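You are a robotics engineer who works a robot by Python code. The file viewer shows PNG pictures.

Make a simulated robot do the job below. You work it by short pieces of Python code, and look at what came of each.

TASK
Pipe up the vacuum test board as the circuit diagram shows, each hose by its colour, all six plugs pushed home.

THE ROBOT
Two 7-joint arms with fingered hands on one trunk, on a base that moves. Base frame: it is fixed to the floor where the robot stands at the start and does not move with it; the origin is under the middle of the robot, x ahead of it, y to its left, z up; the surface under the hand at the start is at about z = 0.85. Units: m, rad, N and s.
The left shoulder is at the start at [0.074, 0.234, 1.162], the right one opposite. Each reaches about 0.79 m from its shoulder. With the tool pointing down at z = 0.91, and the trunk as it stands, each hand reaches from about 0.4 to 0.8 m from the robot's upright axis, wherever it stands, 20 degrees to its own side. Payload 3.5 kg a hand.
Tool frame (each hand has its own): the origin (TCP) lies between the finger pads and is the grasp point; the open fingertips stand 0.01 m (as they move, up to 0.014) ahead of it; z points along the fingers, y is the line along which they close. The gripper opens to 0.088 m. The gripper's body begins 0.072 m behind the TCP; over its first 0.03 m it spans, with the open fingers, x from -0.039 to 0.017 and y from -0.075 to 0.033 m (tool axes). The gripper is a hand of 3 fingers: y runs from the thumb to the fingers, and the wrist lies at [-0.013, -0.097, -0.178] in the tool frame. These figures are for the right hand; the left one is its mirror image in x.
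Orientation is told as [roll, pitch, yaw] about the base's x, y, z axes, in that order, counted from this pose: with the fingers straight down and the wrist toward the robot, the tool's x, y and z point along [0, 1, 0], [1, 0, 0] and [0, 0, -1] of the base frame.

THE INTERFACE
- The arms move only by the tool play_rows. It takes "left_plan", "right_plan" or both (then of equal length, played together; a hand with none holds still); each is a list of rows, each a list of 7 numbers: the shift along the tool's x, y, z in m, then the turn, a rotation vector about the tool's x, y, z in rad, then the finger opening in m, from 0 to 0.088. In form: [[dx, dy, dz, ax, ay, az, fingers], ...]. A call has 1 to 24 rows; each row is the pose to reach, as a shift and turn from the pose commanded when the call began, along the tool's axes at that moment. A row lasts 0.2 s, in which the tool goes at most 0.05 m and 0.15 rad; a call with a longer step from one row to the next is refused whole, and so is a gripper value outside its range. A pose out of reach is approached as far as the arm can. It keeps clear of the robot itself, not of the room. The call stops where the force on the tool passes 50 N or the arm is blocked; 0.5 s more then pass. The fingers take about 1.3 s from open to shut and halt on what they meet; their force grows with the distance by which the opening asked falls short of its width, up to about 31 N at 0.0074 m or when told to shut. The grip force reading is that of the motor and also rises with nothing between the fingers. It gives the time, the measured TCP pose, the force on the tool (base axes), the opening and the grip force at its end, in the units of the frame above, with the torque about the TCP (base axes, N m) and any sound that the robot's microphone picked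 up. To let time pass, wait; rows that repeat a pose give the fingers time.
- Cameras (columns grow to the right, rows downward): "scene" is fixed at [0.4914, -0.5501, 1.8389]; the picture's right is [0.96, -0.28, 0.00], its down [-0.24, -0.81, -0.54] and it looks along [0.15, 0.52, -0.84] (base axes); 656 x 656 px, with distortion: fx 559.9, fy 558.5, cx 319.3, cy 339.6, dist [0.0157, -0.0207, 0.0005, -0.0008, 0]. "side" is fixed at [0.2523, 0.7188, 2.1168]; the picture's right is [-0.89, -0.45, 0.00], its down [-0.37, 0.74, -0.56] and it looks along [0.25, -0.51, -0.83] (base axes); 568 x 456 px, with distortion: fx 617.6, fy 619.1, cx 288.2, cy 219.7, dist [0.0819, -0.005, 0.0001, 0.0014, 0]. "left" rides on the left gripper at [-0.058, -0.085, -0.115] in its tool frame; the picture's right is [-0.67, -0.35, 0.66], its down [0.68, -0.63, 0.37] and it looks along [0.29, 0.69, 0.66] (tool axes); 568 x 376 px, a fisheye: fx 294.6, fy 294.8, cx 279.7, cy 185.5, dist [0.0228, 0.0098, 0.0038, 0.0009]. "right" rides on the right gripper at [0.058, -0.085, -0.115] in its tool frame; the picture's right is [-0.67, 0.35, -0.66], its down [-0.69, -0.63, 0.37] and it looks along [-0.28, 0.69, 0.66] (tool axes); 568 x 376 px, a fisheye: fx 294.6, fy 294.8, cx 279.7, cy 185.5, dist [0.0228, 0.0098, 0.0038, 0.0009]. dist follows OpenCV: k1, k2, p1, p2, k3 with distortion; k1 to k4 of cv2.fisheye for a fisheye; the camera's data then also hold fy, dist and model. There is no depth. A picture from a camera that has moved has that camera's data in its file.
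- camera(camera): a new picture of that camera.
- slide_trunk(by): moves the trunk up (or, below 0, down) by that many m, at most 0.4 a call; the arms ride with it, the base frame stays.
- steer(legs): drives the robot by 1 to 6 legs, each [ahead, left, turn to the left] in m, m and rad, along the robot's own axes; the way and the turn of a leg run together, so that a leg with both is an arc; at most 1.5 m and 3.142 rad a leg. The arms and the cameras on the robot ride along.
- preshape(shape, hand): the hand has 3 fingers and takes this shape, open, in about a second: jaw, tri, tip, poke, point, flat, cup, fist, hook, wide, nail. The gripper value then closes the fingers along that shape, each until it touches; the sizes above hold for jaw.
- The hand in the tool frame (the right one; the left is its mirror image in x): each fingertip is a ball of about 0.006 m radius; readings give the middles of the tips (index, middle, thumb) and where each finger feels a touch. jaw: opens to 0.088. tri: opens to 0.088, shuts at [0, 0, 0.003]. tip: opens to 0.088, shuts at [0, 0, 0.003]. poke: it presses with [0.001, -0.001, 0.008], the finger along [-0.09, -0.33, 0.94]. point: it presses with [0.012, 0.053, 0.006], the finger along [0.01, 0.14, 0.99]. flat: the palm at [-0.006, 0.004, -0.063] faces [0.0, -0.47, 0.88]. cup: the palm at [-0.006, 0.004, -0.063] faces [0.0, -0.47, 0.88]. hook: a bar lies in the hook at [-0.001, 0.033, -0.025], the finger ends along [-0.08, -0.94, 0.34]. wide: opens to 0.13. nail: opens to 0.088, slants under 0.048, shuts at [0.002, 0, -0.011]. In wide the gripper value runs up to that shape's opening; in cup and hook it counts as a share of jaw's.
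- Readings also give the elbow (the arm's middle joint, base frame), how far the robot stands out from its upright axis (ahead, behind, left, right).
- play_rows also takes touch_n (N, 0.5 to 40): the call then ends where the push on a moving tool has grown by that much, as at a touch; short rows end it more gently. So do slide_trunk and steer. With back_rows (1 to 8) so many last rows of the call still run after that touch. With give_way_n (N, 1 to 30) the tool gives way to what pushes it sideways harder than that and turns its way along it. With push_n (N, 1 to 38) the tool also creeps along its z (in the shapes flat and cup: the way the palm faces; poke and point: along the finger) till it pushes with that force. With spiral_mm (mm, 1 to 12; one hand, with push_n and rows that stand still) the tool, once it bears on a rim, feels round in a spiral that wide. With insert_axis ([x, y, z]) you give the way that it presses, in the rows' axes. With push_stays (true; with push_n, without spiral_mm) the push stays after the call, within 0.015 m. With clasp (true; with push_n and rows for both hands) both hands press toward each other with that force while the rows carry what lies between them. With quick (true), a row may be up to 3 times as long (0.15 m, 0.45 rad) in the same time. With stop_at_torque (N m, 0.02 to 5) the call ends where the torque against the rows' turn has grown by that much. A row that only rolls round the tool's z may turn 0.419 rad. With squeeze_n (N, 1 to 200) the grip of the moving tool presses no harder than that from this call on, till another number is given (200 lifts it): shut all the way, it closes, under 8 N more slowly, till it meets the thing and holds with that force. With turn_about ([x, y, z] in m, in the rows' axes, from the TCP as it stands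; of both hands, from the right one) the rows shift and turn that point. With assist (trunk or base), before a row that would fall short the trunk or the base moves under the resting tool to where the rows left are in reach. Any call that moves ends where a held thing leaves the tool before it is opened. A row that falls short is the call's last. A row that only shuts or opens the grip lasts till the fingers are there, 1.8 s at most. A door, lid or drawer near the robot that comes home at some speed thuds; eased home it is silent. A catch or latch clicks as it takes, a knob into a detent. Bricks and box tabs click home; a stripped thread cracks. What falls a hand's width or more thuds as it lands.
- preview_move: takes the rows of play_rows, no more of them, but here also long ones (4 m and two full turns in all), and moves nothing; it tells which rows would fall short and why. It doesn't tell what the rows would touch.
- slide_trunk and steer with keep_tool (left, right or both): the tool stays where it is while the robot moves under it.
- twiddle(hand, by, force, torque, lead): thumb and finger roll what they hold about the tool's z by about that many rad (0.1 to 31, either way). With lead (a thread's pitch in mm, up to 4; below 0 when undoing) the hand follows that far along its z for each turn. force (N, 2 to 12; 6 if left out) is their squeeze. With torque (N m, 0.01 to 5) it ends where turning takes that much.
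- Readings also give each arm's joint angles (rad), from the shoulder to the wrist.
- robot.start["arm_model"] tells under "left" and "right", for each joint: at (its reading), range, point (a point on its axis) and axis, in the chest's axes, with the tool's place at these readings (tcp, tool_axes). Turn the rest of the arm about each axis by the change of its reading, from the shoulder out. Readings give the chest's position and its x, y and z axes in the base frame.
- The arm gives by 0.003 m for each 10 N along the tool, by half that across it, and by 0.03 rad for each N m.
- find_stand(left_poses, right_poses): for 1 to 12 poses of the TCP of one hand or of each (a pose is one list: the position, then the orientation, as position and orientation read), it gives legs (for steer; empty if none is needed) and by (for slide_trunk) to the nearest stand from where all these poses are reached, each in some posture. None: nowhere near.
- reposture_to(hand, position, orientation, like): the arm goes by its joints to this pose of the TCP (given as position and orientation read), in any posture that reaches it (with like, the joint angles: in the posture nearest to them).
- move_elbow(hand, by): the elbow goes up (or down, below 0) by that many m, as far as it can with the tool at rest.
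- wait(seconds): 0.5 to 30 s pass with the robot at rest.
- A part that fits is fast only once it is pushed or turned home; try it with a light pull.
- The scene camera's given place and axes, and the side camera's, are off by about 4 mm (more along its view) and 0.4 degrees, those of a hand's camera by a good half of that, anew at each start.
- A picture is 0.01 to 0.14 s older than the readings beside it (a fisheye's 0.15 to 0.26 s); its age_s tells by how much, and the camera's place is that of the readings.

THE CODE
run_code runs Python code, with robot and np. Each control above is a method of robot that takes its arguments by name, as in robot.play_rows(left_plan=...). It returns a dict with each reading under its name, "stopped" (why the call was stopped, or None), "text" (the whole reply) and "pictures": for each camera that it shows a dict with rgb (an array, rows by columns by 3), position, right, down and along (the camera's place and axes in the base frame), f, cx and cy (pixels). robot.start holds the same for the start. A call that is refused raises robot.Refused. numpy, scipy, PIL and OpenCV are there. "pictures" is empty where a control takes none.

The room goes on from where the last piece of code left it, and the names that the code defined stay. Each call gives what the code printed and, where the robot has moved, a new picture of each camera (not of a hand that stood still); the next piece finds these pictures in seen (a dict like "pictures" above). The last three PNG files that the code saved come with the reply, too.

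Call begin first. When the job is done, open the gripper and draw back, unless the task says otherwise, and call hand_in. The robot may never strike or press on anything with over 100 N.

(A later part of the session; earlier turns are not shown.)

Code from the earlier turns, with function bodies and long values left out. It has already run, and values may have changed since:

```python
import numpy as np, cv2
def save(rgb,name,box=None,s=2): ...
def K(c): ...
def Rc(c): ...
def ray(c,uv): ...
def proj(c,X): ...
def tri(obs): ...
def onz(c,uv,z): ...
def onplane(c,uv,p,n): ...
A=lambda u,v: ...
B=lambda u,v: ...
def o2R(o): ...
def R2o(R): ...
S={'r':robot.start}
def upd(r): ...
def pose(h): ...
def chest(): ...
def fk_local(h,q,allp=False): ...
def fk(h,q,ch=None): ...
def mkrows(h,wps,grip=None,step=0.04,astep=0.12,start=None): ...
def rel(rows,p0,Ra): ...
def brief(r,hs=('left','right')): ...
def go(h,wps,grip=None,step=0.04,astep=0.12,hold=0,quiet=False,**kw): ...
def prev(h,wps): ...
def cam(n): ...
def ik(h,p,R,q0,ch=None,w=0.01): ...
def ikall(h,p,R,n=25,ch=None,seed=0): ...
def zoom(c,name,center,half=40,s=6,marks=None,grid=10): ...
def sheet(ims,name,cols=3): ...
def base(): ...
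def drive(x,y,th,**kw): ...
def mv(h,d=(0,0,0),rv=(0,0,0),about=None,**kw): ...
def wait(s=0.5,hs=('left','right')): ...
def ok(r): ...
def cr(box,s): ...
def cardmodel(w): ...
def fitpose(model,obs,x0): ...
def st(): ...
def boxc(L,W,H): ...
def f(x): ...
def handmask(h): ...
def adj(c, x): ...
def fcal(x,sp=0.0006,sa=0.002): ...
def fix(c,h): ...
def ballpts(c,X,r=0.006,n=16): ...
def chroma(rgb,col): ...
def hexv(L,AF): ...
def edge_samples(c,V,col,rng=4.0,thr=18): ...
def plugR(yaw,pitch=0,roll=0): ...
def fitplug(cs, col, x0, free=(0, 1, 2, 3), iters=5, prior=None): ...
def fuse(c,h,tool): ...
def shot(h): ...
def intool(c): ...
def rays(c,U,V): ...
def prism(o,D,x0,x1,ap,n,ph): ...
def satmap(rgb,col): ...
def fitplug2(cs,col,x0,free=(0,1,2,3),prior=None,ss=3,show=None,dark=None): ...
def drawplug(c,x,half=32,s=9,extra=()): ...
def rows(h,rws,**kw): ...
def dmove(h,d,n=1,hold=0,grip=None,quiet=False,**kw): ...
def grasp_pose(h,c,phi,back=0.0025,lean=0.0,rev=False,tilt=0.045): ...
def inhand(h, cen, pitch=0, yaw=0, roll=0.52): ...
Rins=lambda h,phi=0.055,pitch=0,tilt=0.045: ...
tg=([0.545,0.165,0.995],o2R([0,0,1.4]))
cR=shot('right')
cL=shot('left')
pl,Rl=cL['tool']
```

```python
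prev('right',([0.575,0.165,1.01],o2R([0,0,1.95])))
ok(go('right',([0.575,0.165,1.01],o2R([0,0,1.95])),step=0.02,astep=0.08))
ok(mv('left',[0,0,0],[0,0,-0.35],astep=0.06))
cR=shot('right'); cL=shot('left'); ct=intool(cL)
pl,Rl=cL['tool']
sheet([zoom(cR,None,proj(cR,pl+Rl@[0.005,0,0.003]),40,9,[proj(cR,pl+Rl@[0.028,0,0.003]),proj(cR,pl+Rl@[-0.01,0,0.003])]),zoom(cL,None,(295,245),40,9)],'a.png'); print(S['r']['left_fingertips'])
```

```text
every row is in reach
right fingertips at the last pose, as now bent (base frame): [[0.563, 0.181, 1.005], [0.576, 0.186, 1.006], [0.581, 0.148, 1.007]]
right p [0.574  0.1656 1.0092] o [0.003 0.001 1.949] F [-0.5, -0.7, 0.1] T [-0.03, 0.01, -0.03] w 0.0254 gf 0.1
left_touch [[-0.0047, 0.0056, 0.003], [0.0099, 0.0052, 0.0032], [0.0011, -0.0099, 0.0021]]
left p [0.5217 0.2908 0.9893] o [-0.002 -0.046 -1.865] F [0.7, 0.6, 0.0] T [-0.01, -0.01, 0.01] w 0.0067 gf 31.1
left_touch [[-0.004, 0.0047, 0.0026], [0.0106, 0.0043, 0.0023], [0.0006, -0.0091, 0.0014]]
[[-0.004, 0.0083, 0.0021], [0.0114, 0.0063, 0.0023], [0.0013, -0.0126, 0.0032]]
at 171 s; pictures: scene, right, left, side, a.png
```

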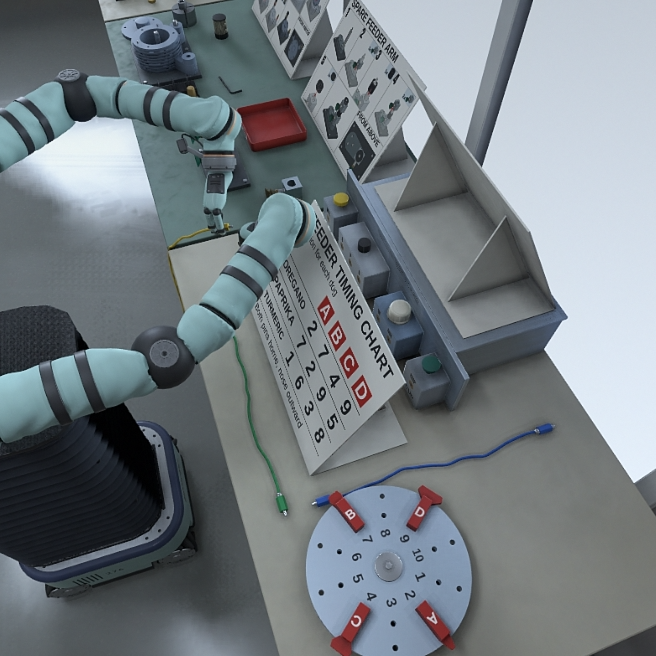

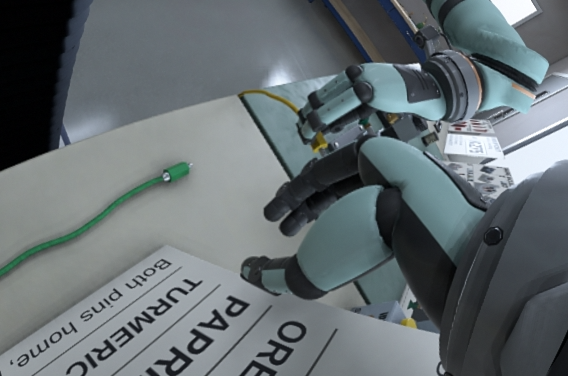

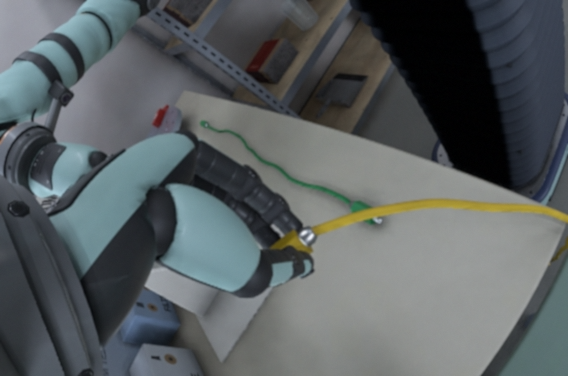

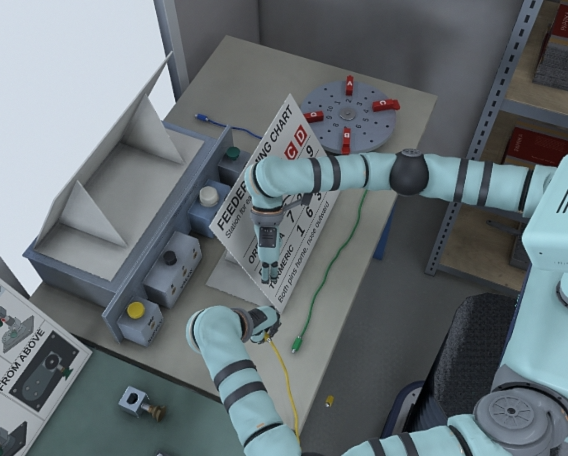

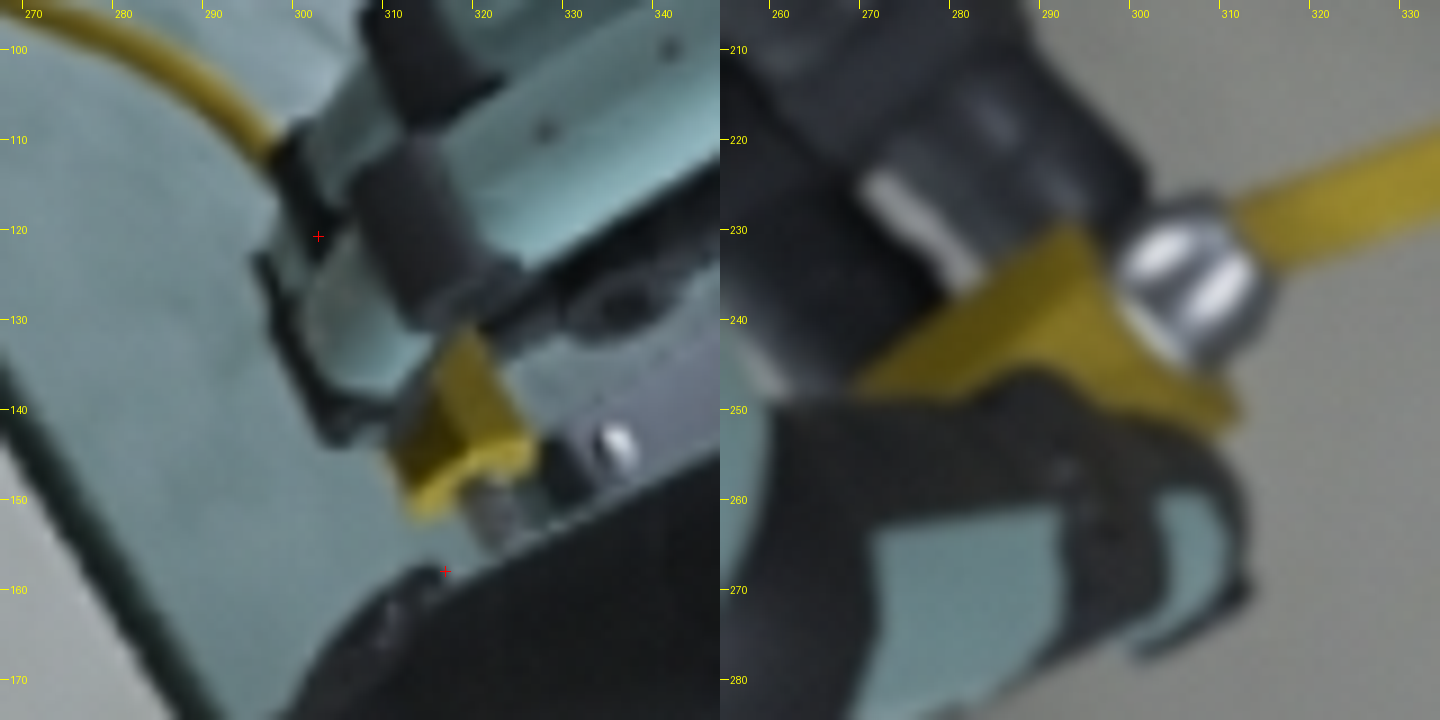

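```python
SV=(cR,cL)
ok(go('right',[([0.52,0.10,1.06],o2R([0,0,1.5])),([0.46,0.05,1.08],o2R([0,0,1.5]))],step=0.025))
wait(3,('left',))
c1=shot('right');c2=shot('left');s1=cam('scene');s2=cam('side')
save(c1['rgb'],'a.png',(0,0,400,260),3); save(c2['rgb'],'b.png',(280,100,568,376),3.5); sheet([zoom(s1,None,(180,260),70,5),zoom(s2,None,(310,386),70,5)],'c.png')
```

```text
right p [0.4587 0.0487 1.0802] o [-0.004  0.001  1.5  ] F [0.1, 0.1, 0.0] T [0.0, 0.01, -0.02] w 0.0254 gf 0.0
left_touch [[-0.0054, 0.0045, 0.0022], [0.0108, 0.0038, 0.0019], [0.0008, -0.0095, 0.0016]]
left meanF [-0.16, -0.04, -0.44] T [0.04, -0.02, -0.02] w 0.0071 touch [[-0.0049, 0.0048, 0.0021], [0.0105, 0.0043, 0.002], [-0.0009, -0.0086, 0.0024]]
at 180 s; pictures: scene, right, side, a.png, b.png, c.png
```

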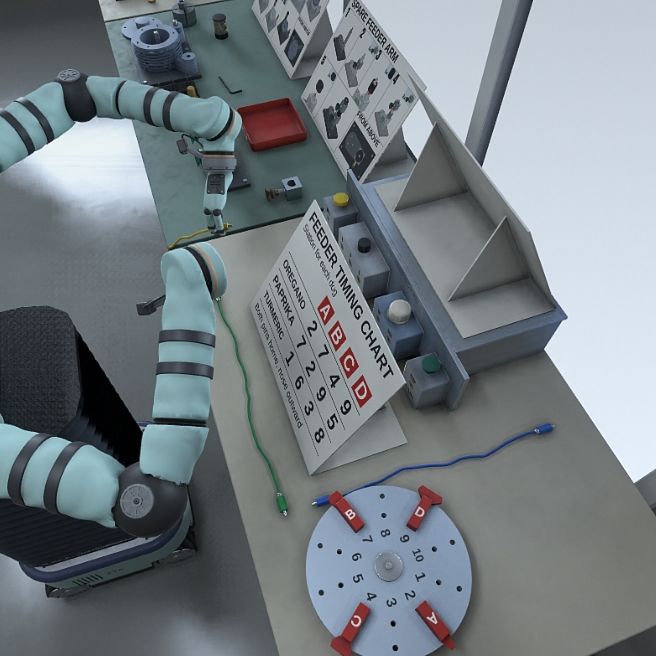

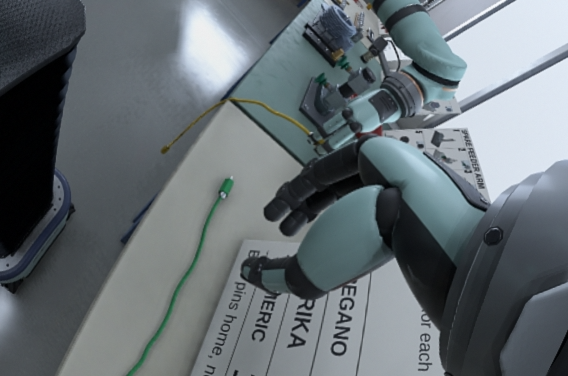

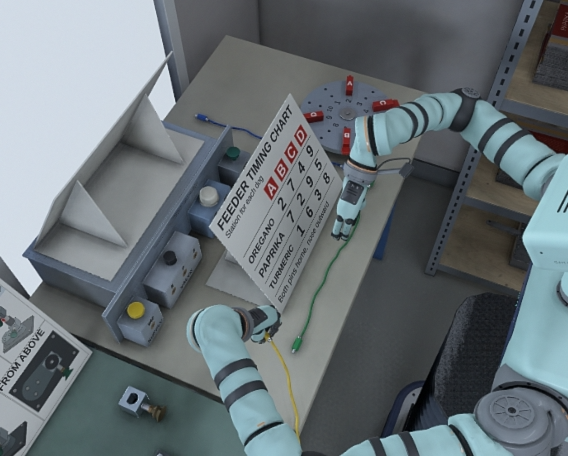

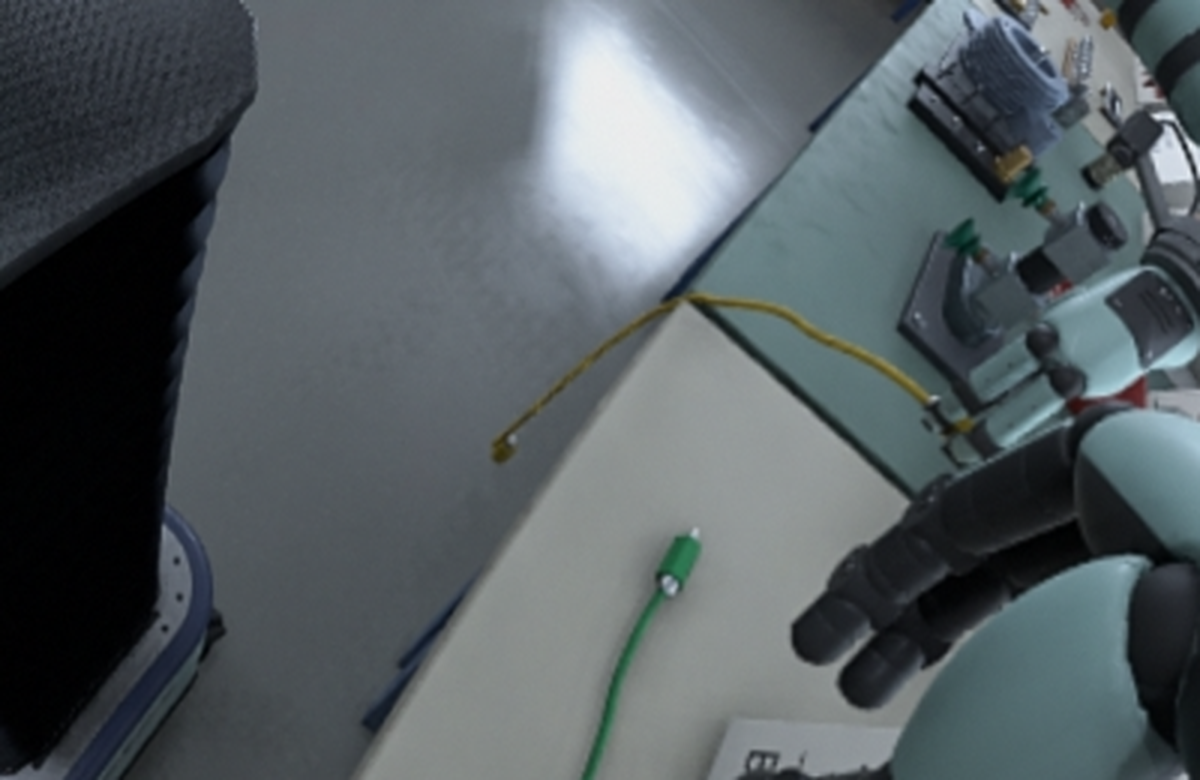

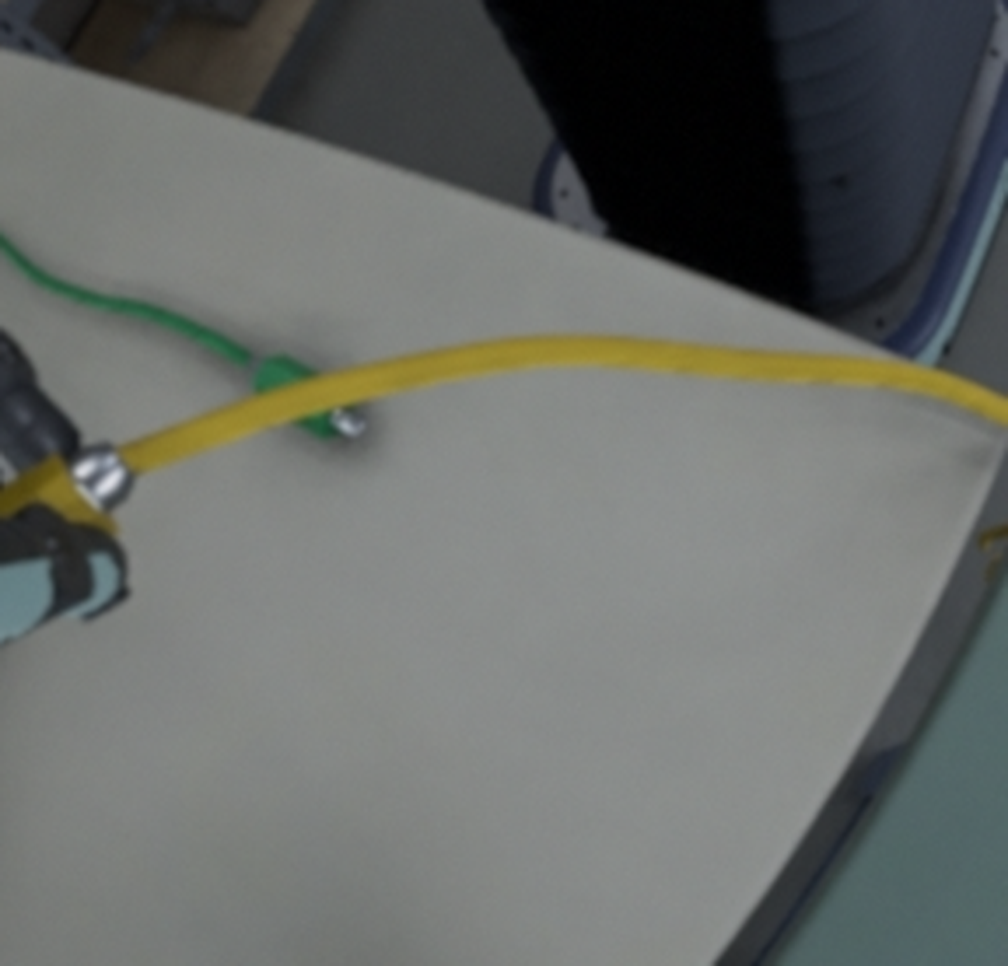

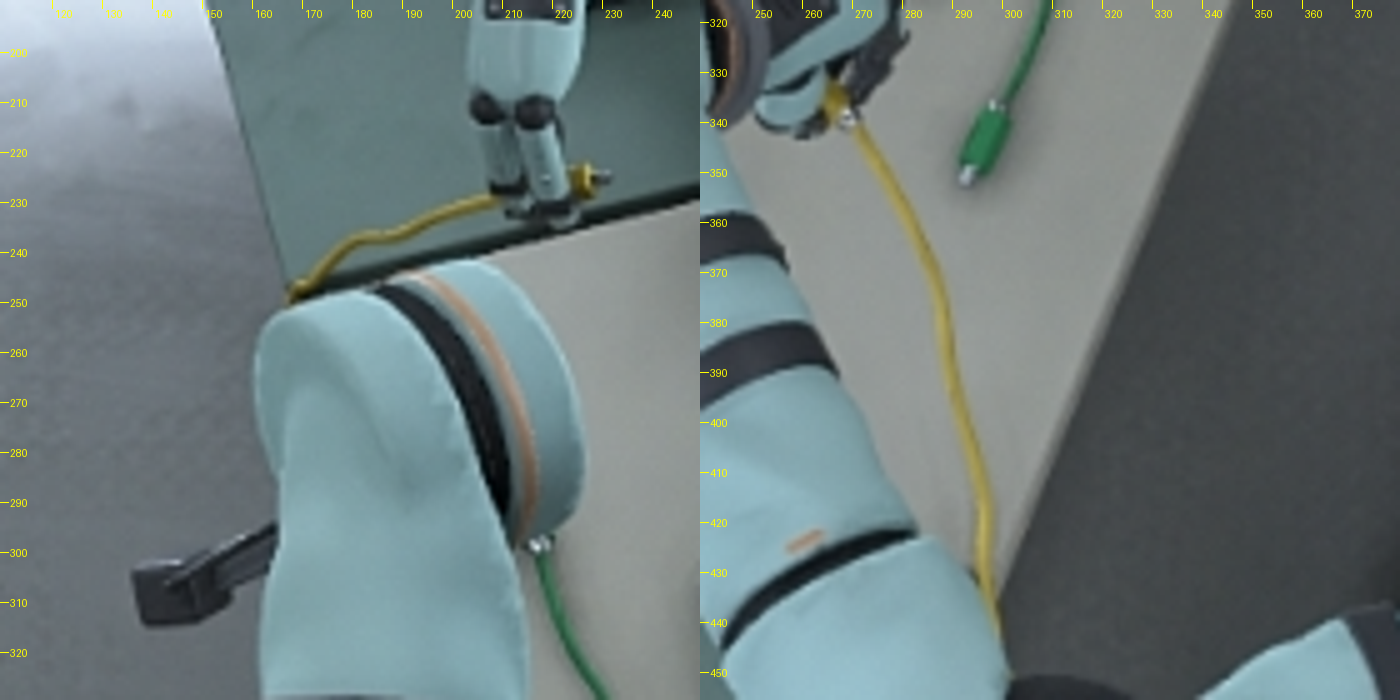

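```python
ok(go('right',([0.45,-0.15,1.06],o2R([0,0,1.1])),step=0.025,quiet=True))
ok(go('left',[([0.46,0.29,1.02],o2R([0,-0.045,-1.6])),([0.41,0.26,1.08],o2R([0,-0.045,-1.4]))],step=0.008,astep=0.05))
wait(1.5,('left',)); st()
c1=shot('right'); save(c1['rgb'],'a.png',(0,0,400,300),2.5)
```

```text
left p [0.4095 0.2604 1.0787] o [ 0.    -0.048 -1.4  ] F [0.3, -0.7, -2.4] T [-0.03, 0.01, -0.01] w 0.0066 gf 31.1
left_touch [[-0.0023, -0.0022, -0.0006], [0.0094, 0.0088, 0.0028], [0.0135, -0.0043, -0.0026]]
left meanF [-0.18, -0.08, -0.24] T [-0.01, -0.02, 0.0] w 0.0022 touch [[0.0003, -0.0013, -0.0007], [0.0092, 0.012, 0.006], [0.0067, 0.0002, -0.0004]]
base [0.0234 0.101  0.028 ] chest [0.0255, 0.1009, 1.1723] out [0.464, 0.254, 0.556, 0.59] rightmost y -0.489
  left [0.4096 0.2604 1.0786] [ 0.    -0.047 -1.404] elb [0.2269, 0.5961, 1.2446] q [1.468, 1.454, -1.108, 2.149, 2.402, -1.114, -0.178]
  right [ 0.4512 -0.1491  1.0589] [-0.001  0.     1.101] elb [0.1955, -0.4149, 1.1838] q [0.796, 1.508, -0.428, 2.053, 2.272, -1.347, 0.026]
at 191 s; pictures: scene, right, left, side, a.png
```

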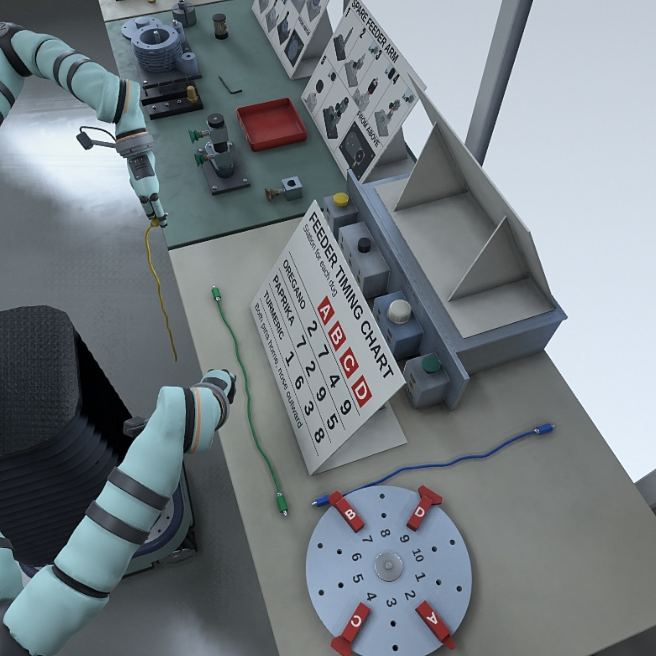

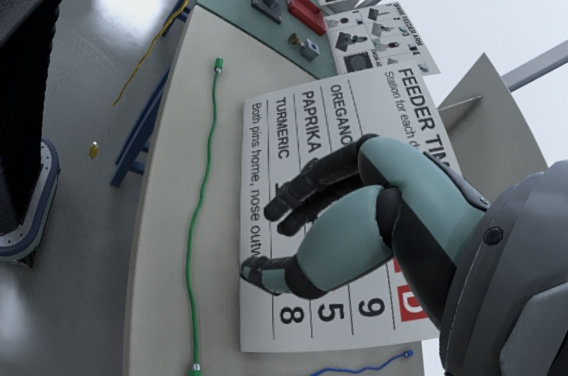

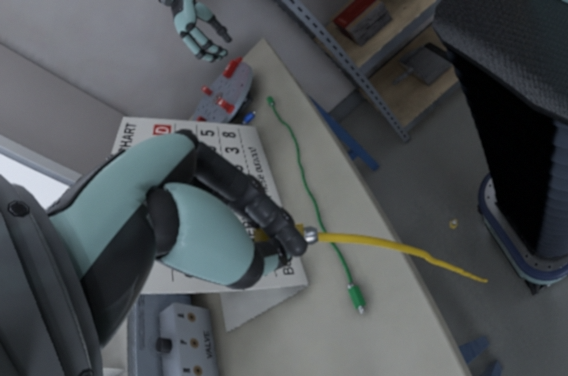

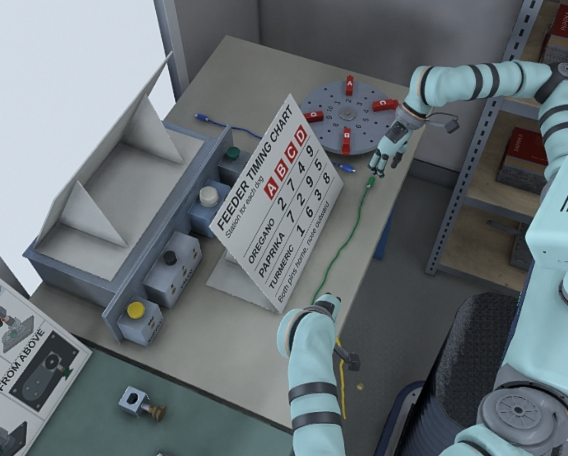

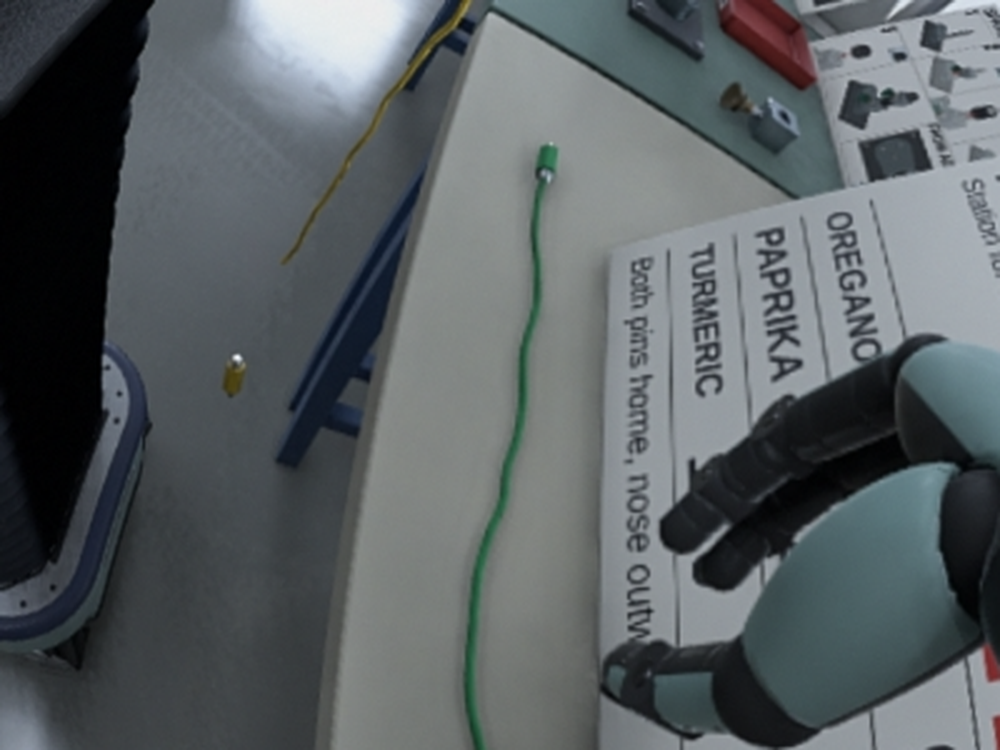

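```python
Lq=seen['left'];Rq=seen['right']
print(tri([(Lq,(453,224)),(Rq,(94,150)),(seen['side'],(360,386))]), tri([(Lq,(486,281)),(Rq,(114,104)),(seen['scene'],(176,361))]))
r=wait(0.5,('left',)); print(r['left_fingertips'],r['left_grip_force'],r['time'])
c2=shot('left'); c1=shot('right')
sheet([zoom(Lq,None,(290,240),45,7),zoom(c2,None,(290,240),45,7),zoom(Rq,None,(110,110),105,3),zoom(c1,None,(110,110),105,3)],'a.png',2)
```

```text
(array([0.3417, 0.1307, 0.5819]), [0.020983058309580443, 0.006685149153174735, 0.022320001279005616]) (array([0.3465, 0.2484, 0.6032]), [0.002589028977157703, 0.003691398789099322, 0.0016738420022443042])
left meanF [0.36, -0.07, -0.28] T [-0.02, -0.01, -0.05] w 0.0 touch [None, [0.0066, 0.0164, 0.0025], [0.0144, 0.0092, -0.0069]]
[[-0.0036, -0.0136, -0.0071], [0.0048, 0.0143, 0.0071], [0.0151, 0.0092, -0.0075]] 31.0 194.7
at 195 s; pictures: scene, side, a.png
```

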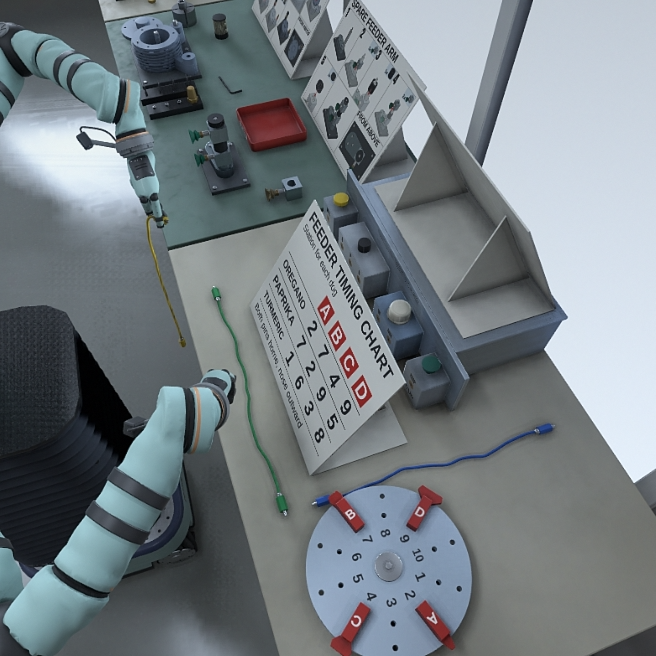

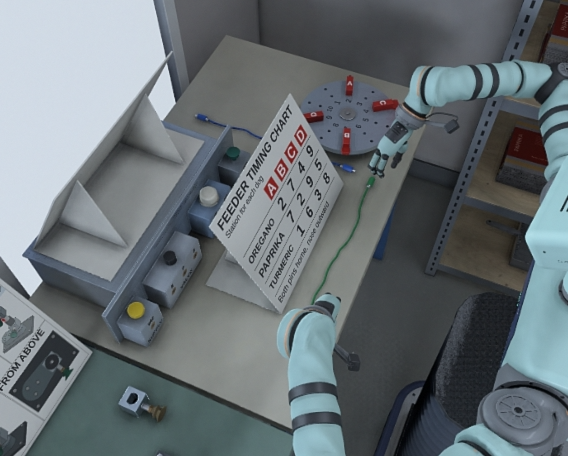

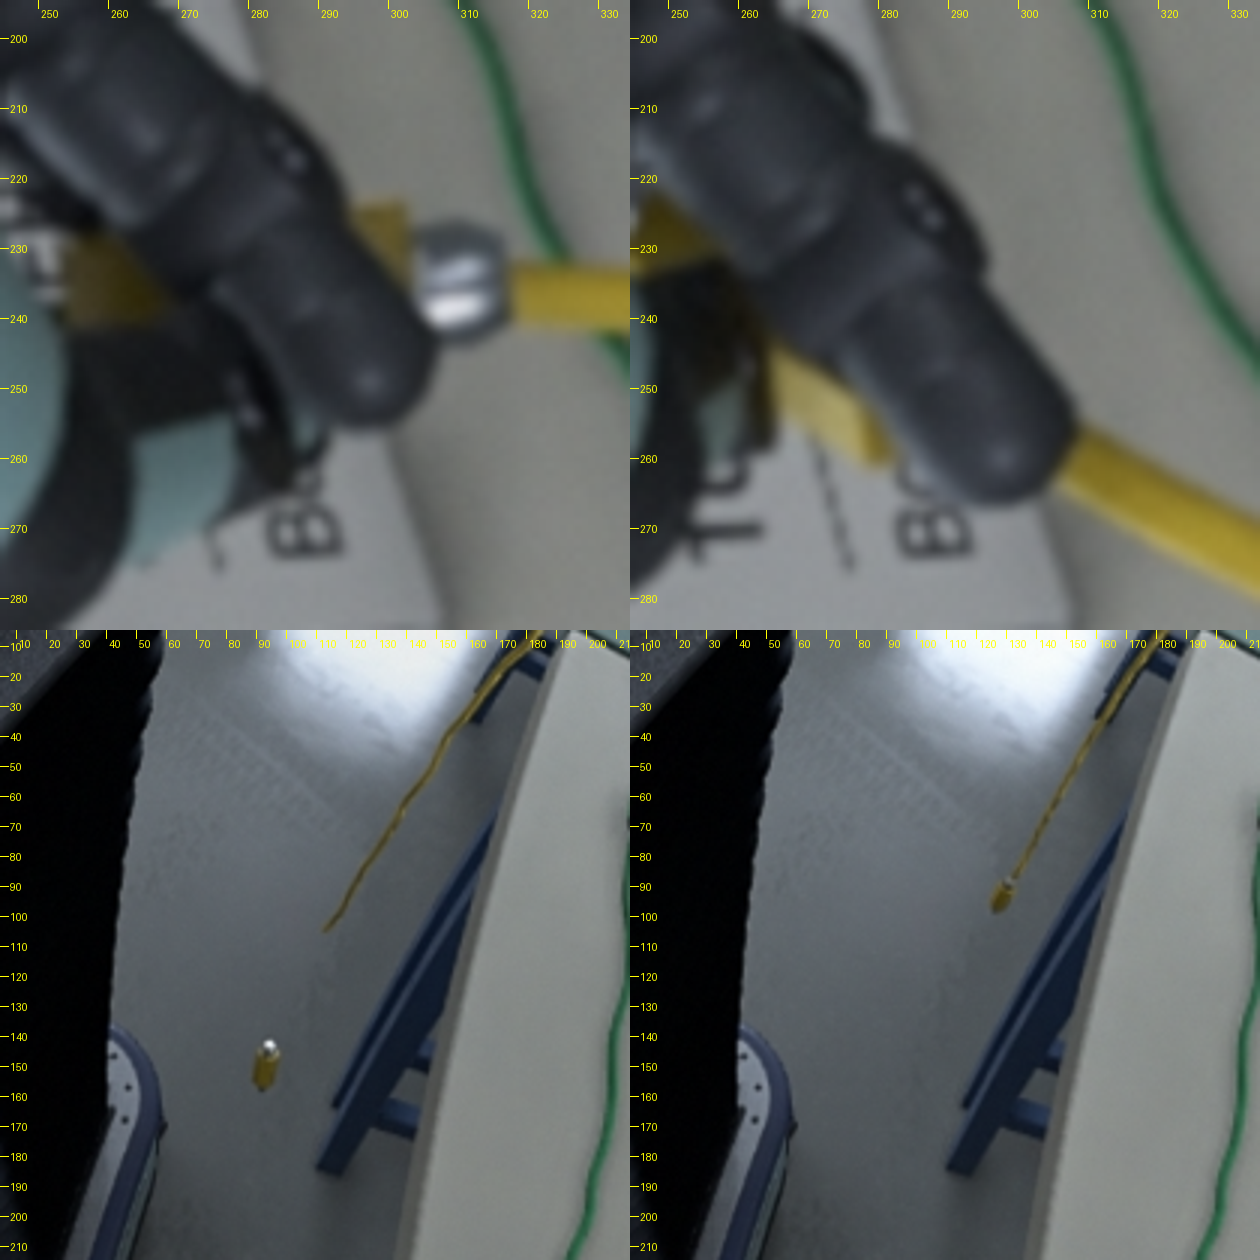

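```python
p0,Ra=pose('left')
wp=[([0.46,0.267,1.075],Ra),([0.60,0.29,1.06],o2R([0,-0.15,-0.9])),([0.74,0.30,1.13],o2R([0,-0.4,-0.4]))]
rw=mkrows('left',wp[:1],step=0.02)+mkrows('left',wp[1:],step=0.04,astep=0.13,start=(np.array(wp[0][0]),Ra))
r=upd(robot.play_rows(left_plan=rel(rw,p0,Ra))); brief(r,('left',)); print(r['left_fingertips'])
```

```text
left p [0.7377 0.3001 1.1317] o [ 0.006 -0.395 -0.401] F [-0.4, 0.9, 0.1] T [-0.02, 0.03, 0.0] w 0.0 gf 30.8
left_touch [None, [0.0071, 0.02, 0.0013], [0.0148, 0.0105, -0.0063]]
[[-0.0036, -0.0136, -0.0071], [0.0053, 0.0152, 0.0079], [0.0146, 0.0105, -0.0067]]
at 198 s; pictures: scene, left, side
```

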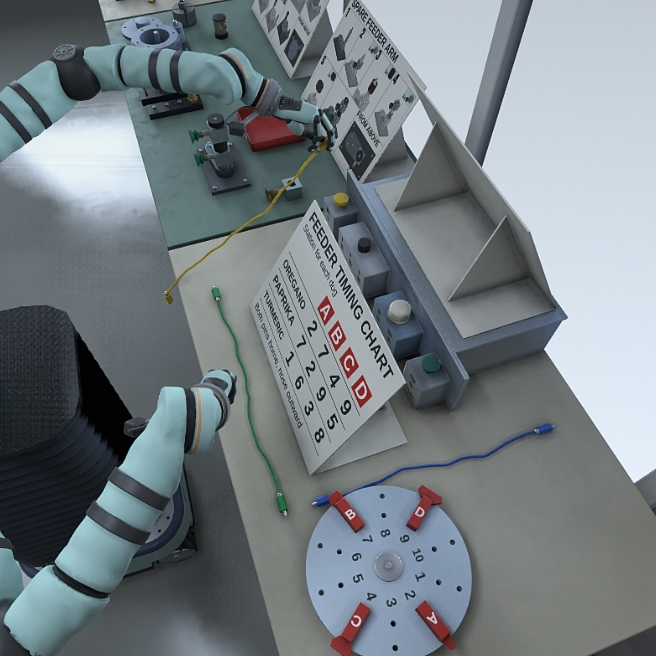

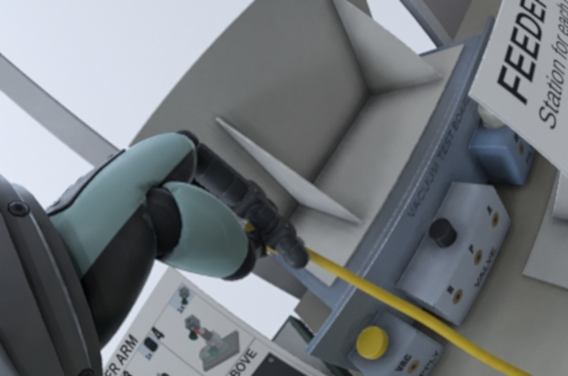

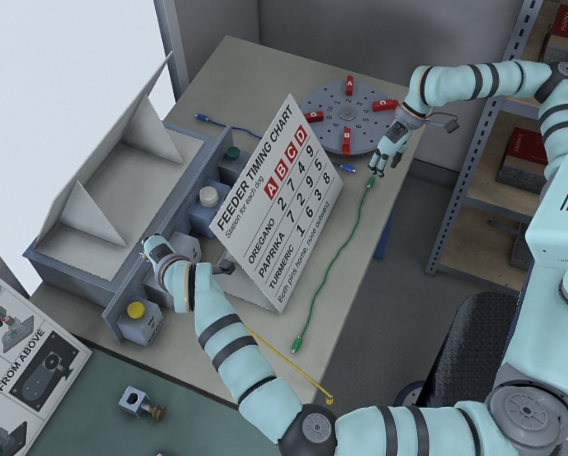

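```python
Rh=o2R([0,-0.4,-0.4])
r=go('left',[([0.73,0.31,1.28],Rh),([0.70,0.315,1.355],Rh)],step=0.015); print(r['left_fingertips'])
c1=shot('right')
```

```text
left p [0.6993 0.3166 1.3557] o [-0.004 -0.404 -0.4  ] F [0.1, 0.2, 0.1] T [0.02, -0.04, -0.01] w 0.0 gf 30.7
left_touch [None, [0.0076, 0.0194, 0.0016], [0.0149, 0.0099, -0.0054]]
[[-0.0036, -0.0136, -0.0071], [0.0053, 0.0152, 0.0079], [0.0146, 0.0105, -0.0067]]
at 203 s; pictures: scene, left, side
```

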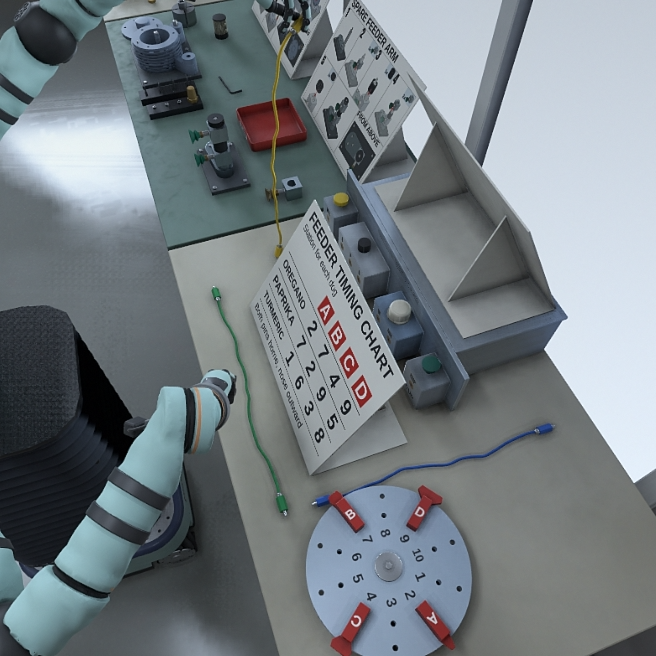

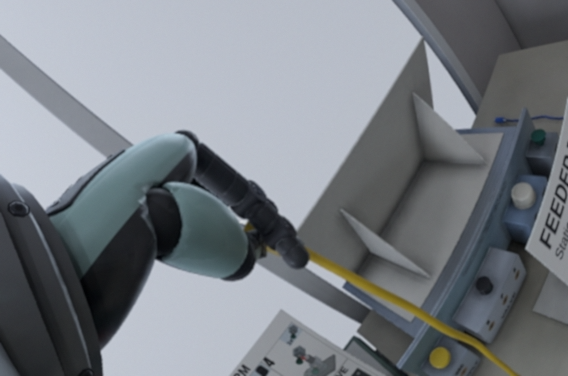

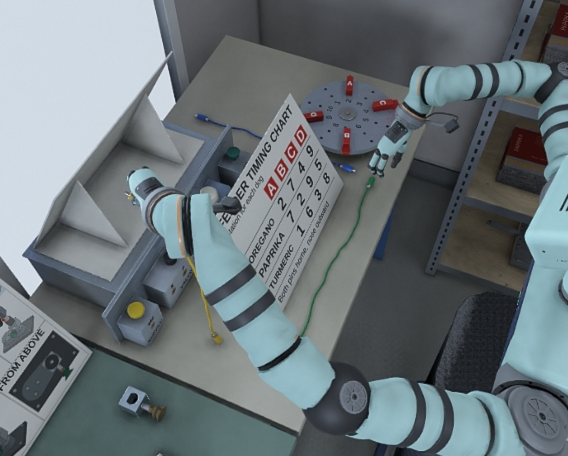

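```python
print(tri([(seen['scene'],(279,252)),(seen['side'],(217,339))]))
ok(go('right',([0.47,-0.30,1.10],o2R([0,0,0.9])),step=0.03,quiet=True))
r=go('left',[([0.705,0.32,1.375],Rh)],step=0.008,hold=3,quiet=True)
r=go('left',[([0.63,0.32,1.335],o2R([0,-0.3,-0.6])),([0.545,0.305,1.25],o2R([0,-0.15,-1.0]))],step=0.015,astep=0.08); print(r['left_fingertips']); st()
```

```text
(array([0.6407, 0.2999, 0.8631]), [0.0060265954301351055, 0.006026595430135222])
left p [0.5419 0.3048 1.25  ] o [-0.004 -0.153 -1.002] F [0.4, -0.2, 0.0] T [0.01, 0.01, 0.02] w 0.0 gf 31.0
left_touch [None, [0.0104, 0.0189, 0.0027], [0.0163, 0.01, -0.0042]]
[[-0.0036, -0.0136, -0.0071], [0.0086, 0.0163, 0.0077], [0.0157, 0.0088, -0.0073]]
base [0.0234 0.101  0.028 ] chest [0.0248, 0.1005, 1.1732] out [0.562, 0.254, 0.511, 0.594] rightmost y -0.493
  left [0.5419 0.3048 1.25  ] [-0.004 -0.153 -1.002] elb [0.2624, 0.5537, 1.2892] q [1.78, 1.299, -1.073, 1.499, 2.545, -1.452, 0.087]
  right [ 0.4687 -0.3025  1.0998] [ 0.002 -0.001  0.901] elb [0.1342, -0.4269, 1.2401] q [0.515, 1.778, -0.239, 1.695, 2.606, -1.395, -0.314]
at 209 s; pictures: scene, right, left, side
```

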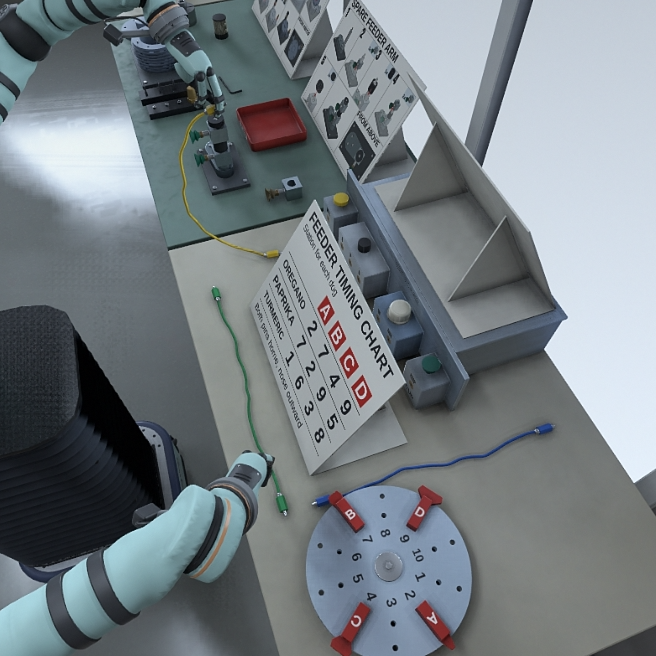

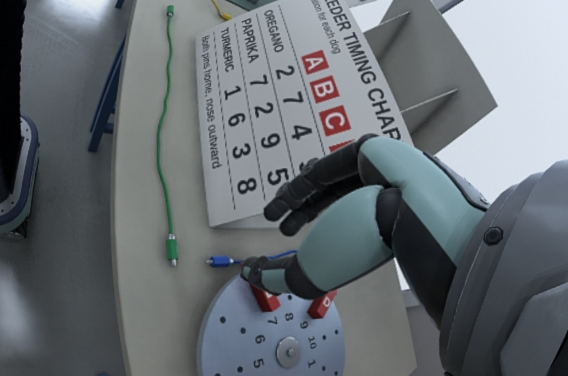

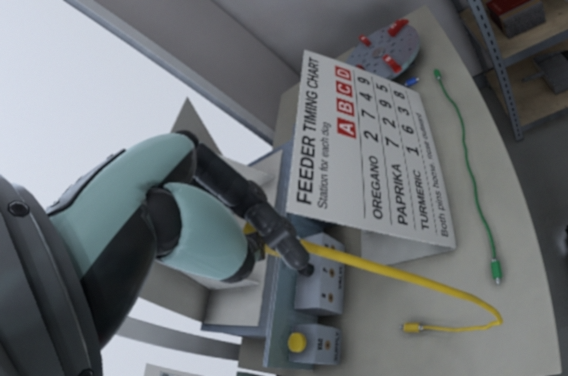

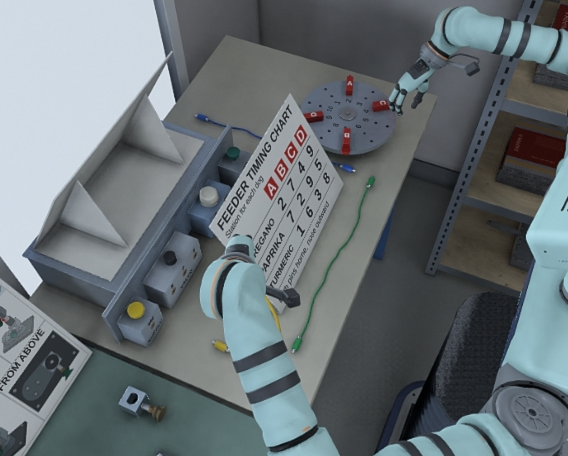

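```python
r=go('left',[([0.535,0.19,1.17],o2R([0,-0.05,-1.5])),([0.52,0.07,1.06],o2R([0,0,-1.9]))],step=0.015,astep=0.08); print(r['left_fingertips']); st()
c1=shot('right'); save(c1['rgb'],'a.png',(60,0,360,280),3)
```

```text
left p [0.5215 0.0688 1.0596] o [-0.001  0.003 -1.903] F [0.8, -0.4, 0.1] T [0.01, -0.01, 0.0] w 0.0 gf 31.0
left_touch [None, [0.0095, 0.0171, 0.0013], [0.0184, 0.0094, -0.0063]]
[[-0.0038, -0.0158, -0.0082], [0.0081, 0.0133, 0.0071], [0.018, 0.0097, -0.0065]]
base [0.0234 0.101  0.028 ] chest [0.0272, 0.099, 1.1743] out [0.601, 0.254, 0.335, 0.595] rightmost y -0.494
  left [0.5215 0.0688 1.0596] [-0.001  0.003 -1.903] elb [0.3781, 0.3748, 1.1968] q [1.63, 0.531, -1.108, 1.204, 2.513, -1.588, -0.482]
  right [ 0.4687 -0.3027  1.0999] [0.002 0.001 0.901] elb [0.1343, -0.427, 1.2415] q [0.513, 1.778, -0.239, 1.698, 2.604, -1.391, -0.314]
at 217 s; pictures: scene, left, side, a.png
```

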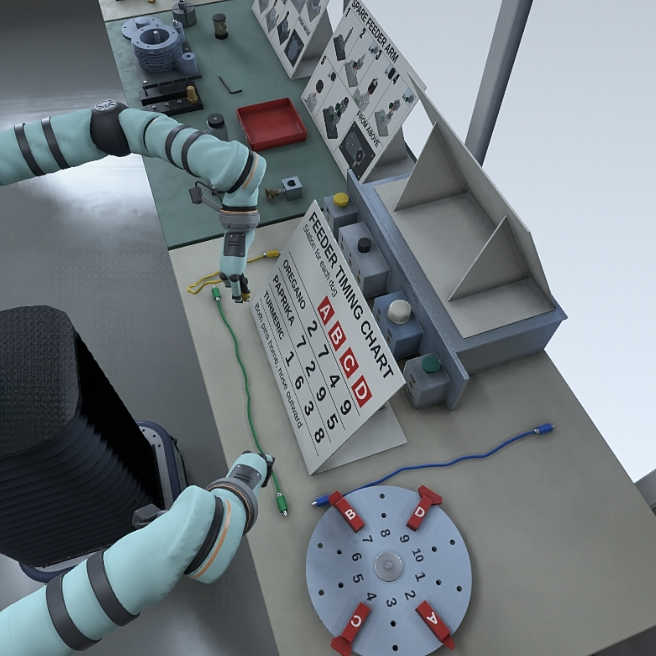

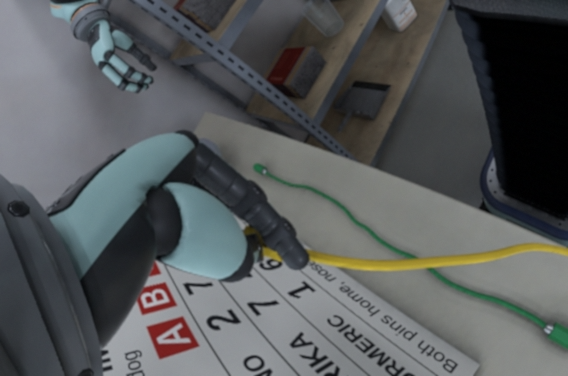

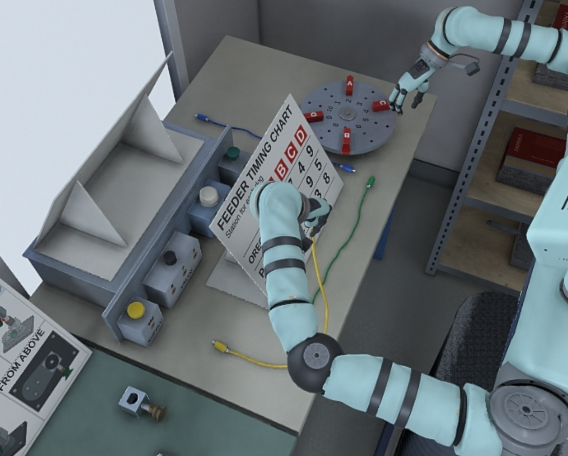

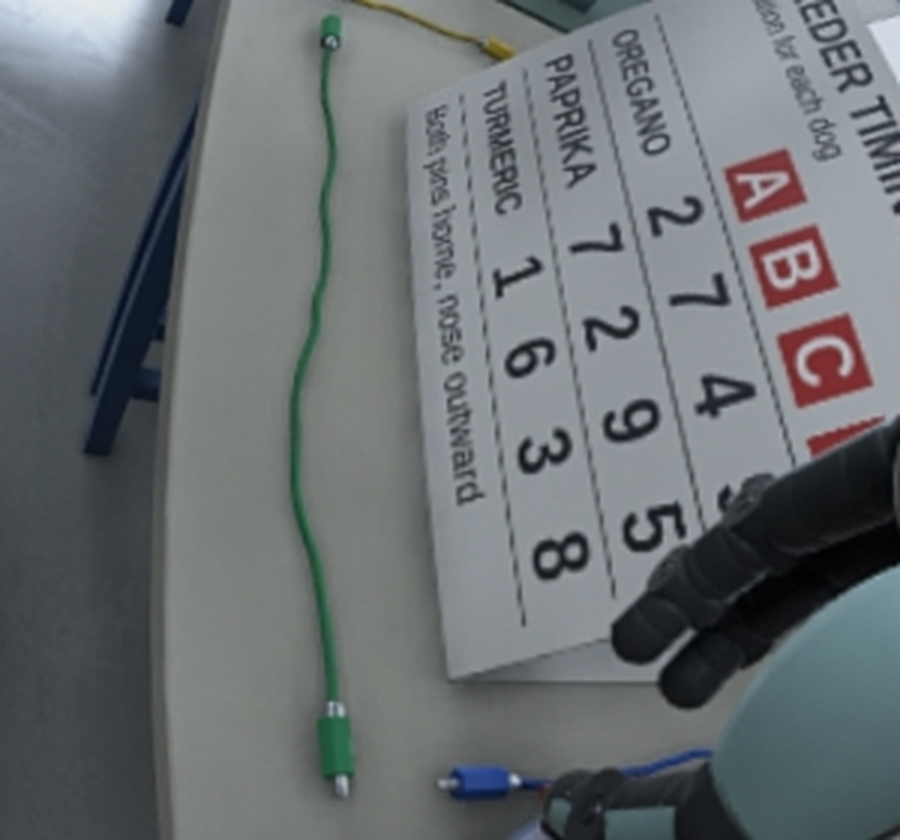

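```python
prev('left',([0.52,-0.045,0.875],o2R([0,0,-1.8])))
r=go('left',[([0.522,0.0,0.97],o2R([0,0,-1.85])),([0.52,-0.04,0.90],o2R([0,0,-1.8]))],step=0.015,astep=0.08)
r=go('left',([0.52,-0.045,0.872],o2R([0,0,-1.8])),step=0.004,touch_n=3); st()
c1=shot('right'); save(c1['rgb'],'a.png',(60,0,360,280),3)
```

```text
every row is in reach
left fingertips at the last pose, as now bent (base frame): [[0.521, -0.028, 0.882], [0.526, -0.058, 0.867], [0.537, -0.056, 0.881]]
left p [ 0.5218 -0.0375  0.899 ] o [-0.001  0.004 -1.806] F [1.0, -0.4, -0.9] T [-0.01, -0.02, 0.0] w 0.0 gf 30.8
left_touch [None, [0.0088, 0.017, 0.0007], [0.0181, 0.0102, -0.0062]]
left p [ 0.5182 -0.0473  0.872 ] o [-0.003 -0.003 -1.796] F [0.4, 0.2, 0.5] T [0.01, 0.0, -0.03] w 0.0 gf 31.4
left_touch [None, [0.009, 0.0176, 0.0016], [0.018, 0.0098, -0.0068]]
base [0.0234 0.101  0.028 ] chest [0.0272, 0.0981, 1.1709] out [0.593, 0.254, 0.308, 0.596] rightmost y -0.495
  left [ 0.5182 -0.0473  0.872 ] [-0.003 -0.003 -1.796] elb [0.3572, 0.257, 1.1002] q [1.454, 0.058, -1.204, 0.744, 2.187, -1.241, -0.712]
  right [ 0.4687 -0.3032  1.0996] [ 0.002 -0.001  0.901] elb [0.133, -0.4271, 1.2398] q [0.515, 1.789, -0.234, 1.698, 2.613, -1.395, -0.311]
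at 223 s; pictures: scene, left, side, a.png
```

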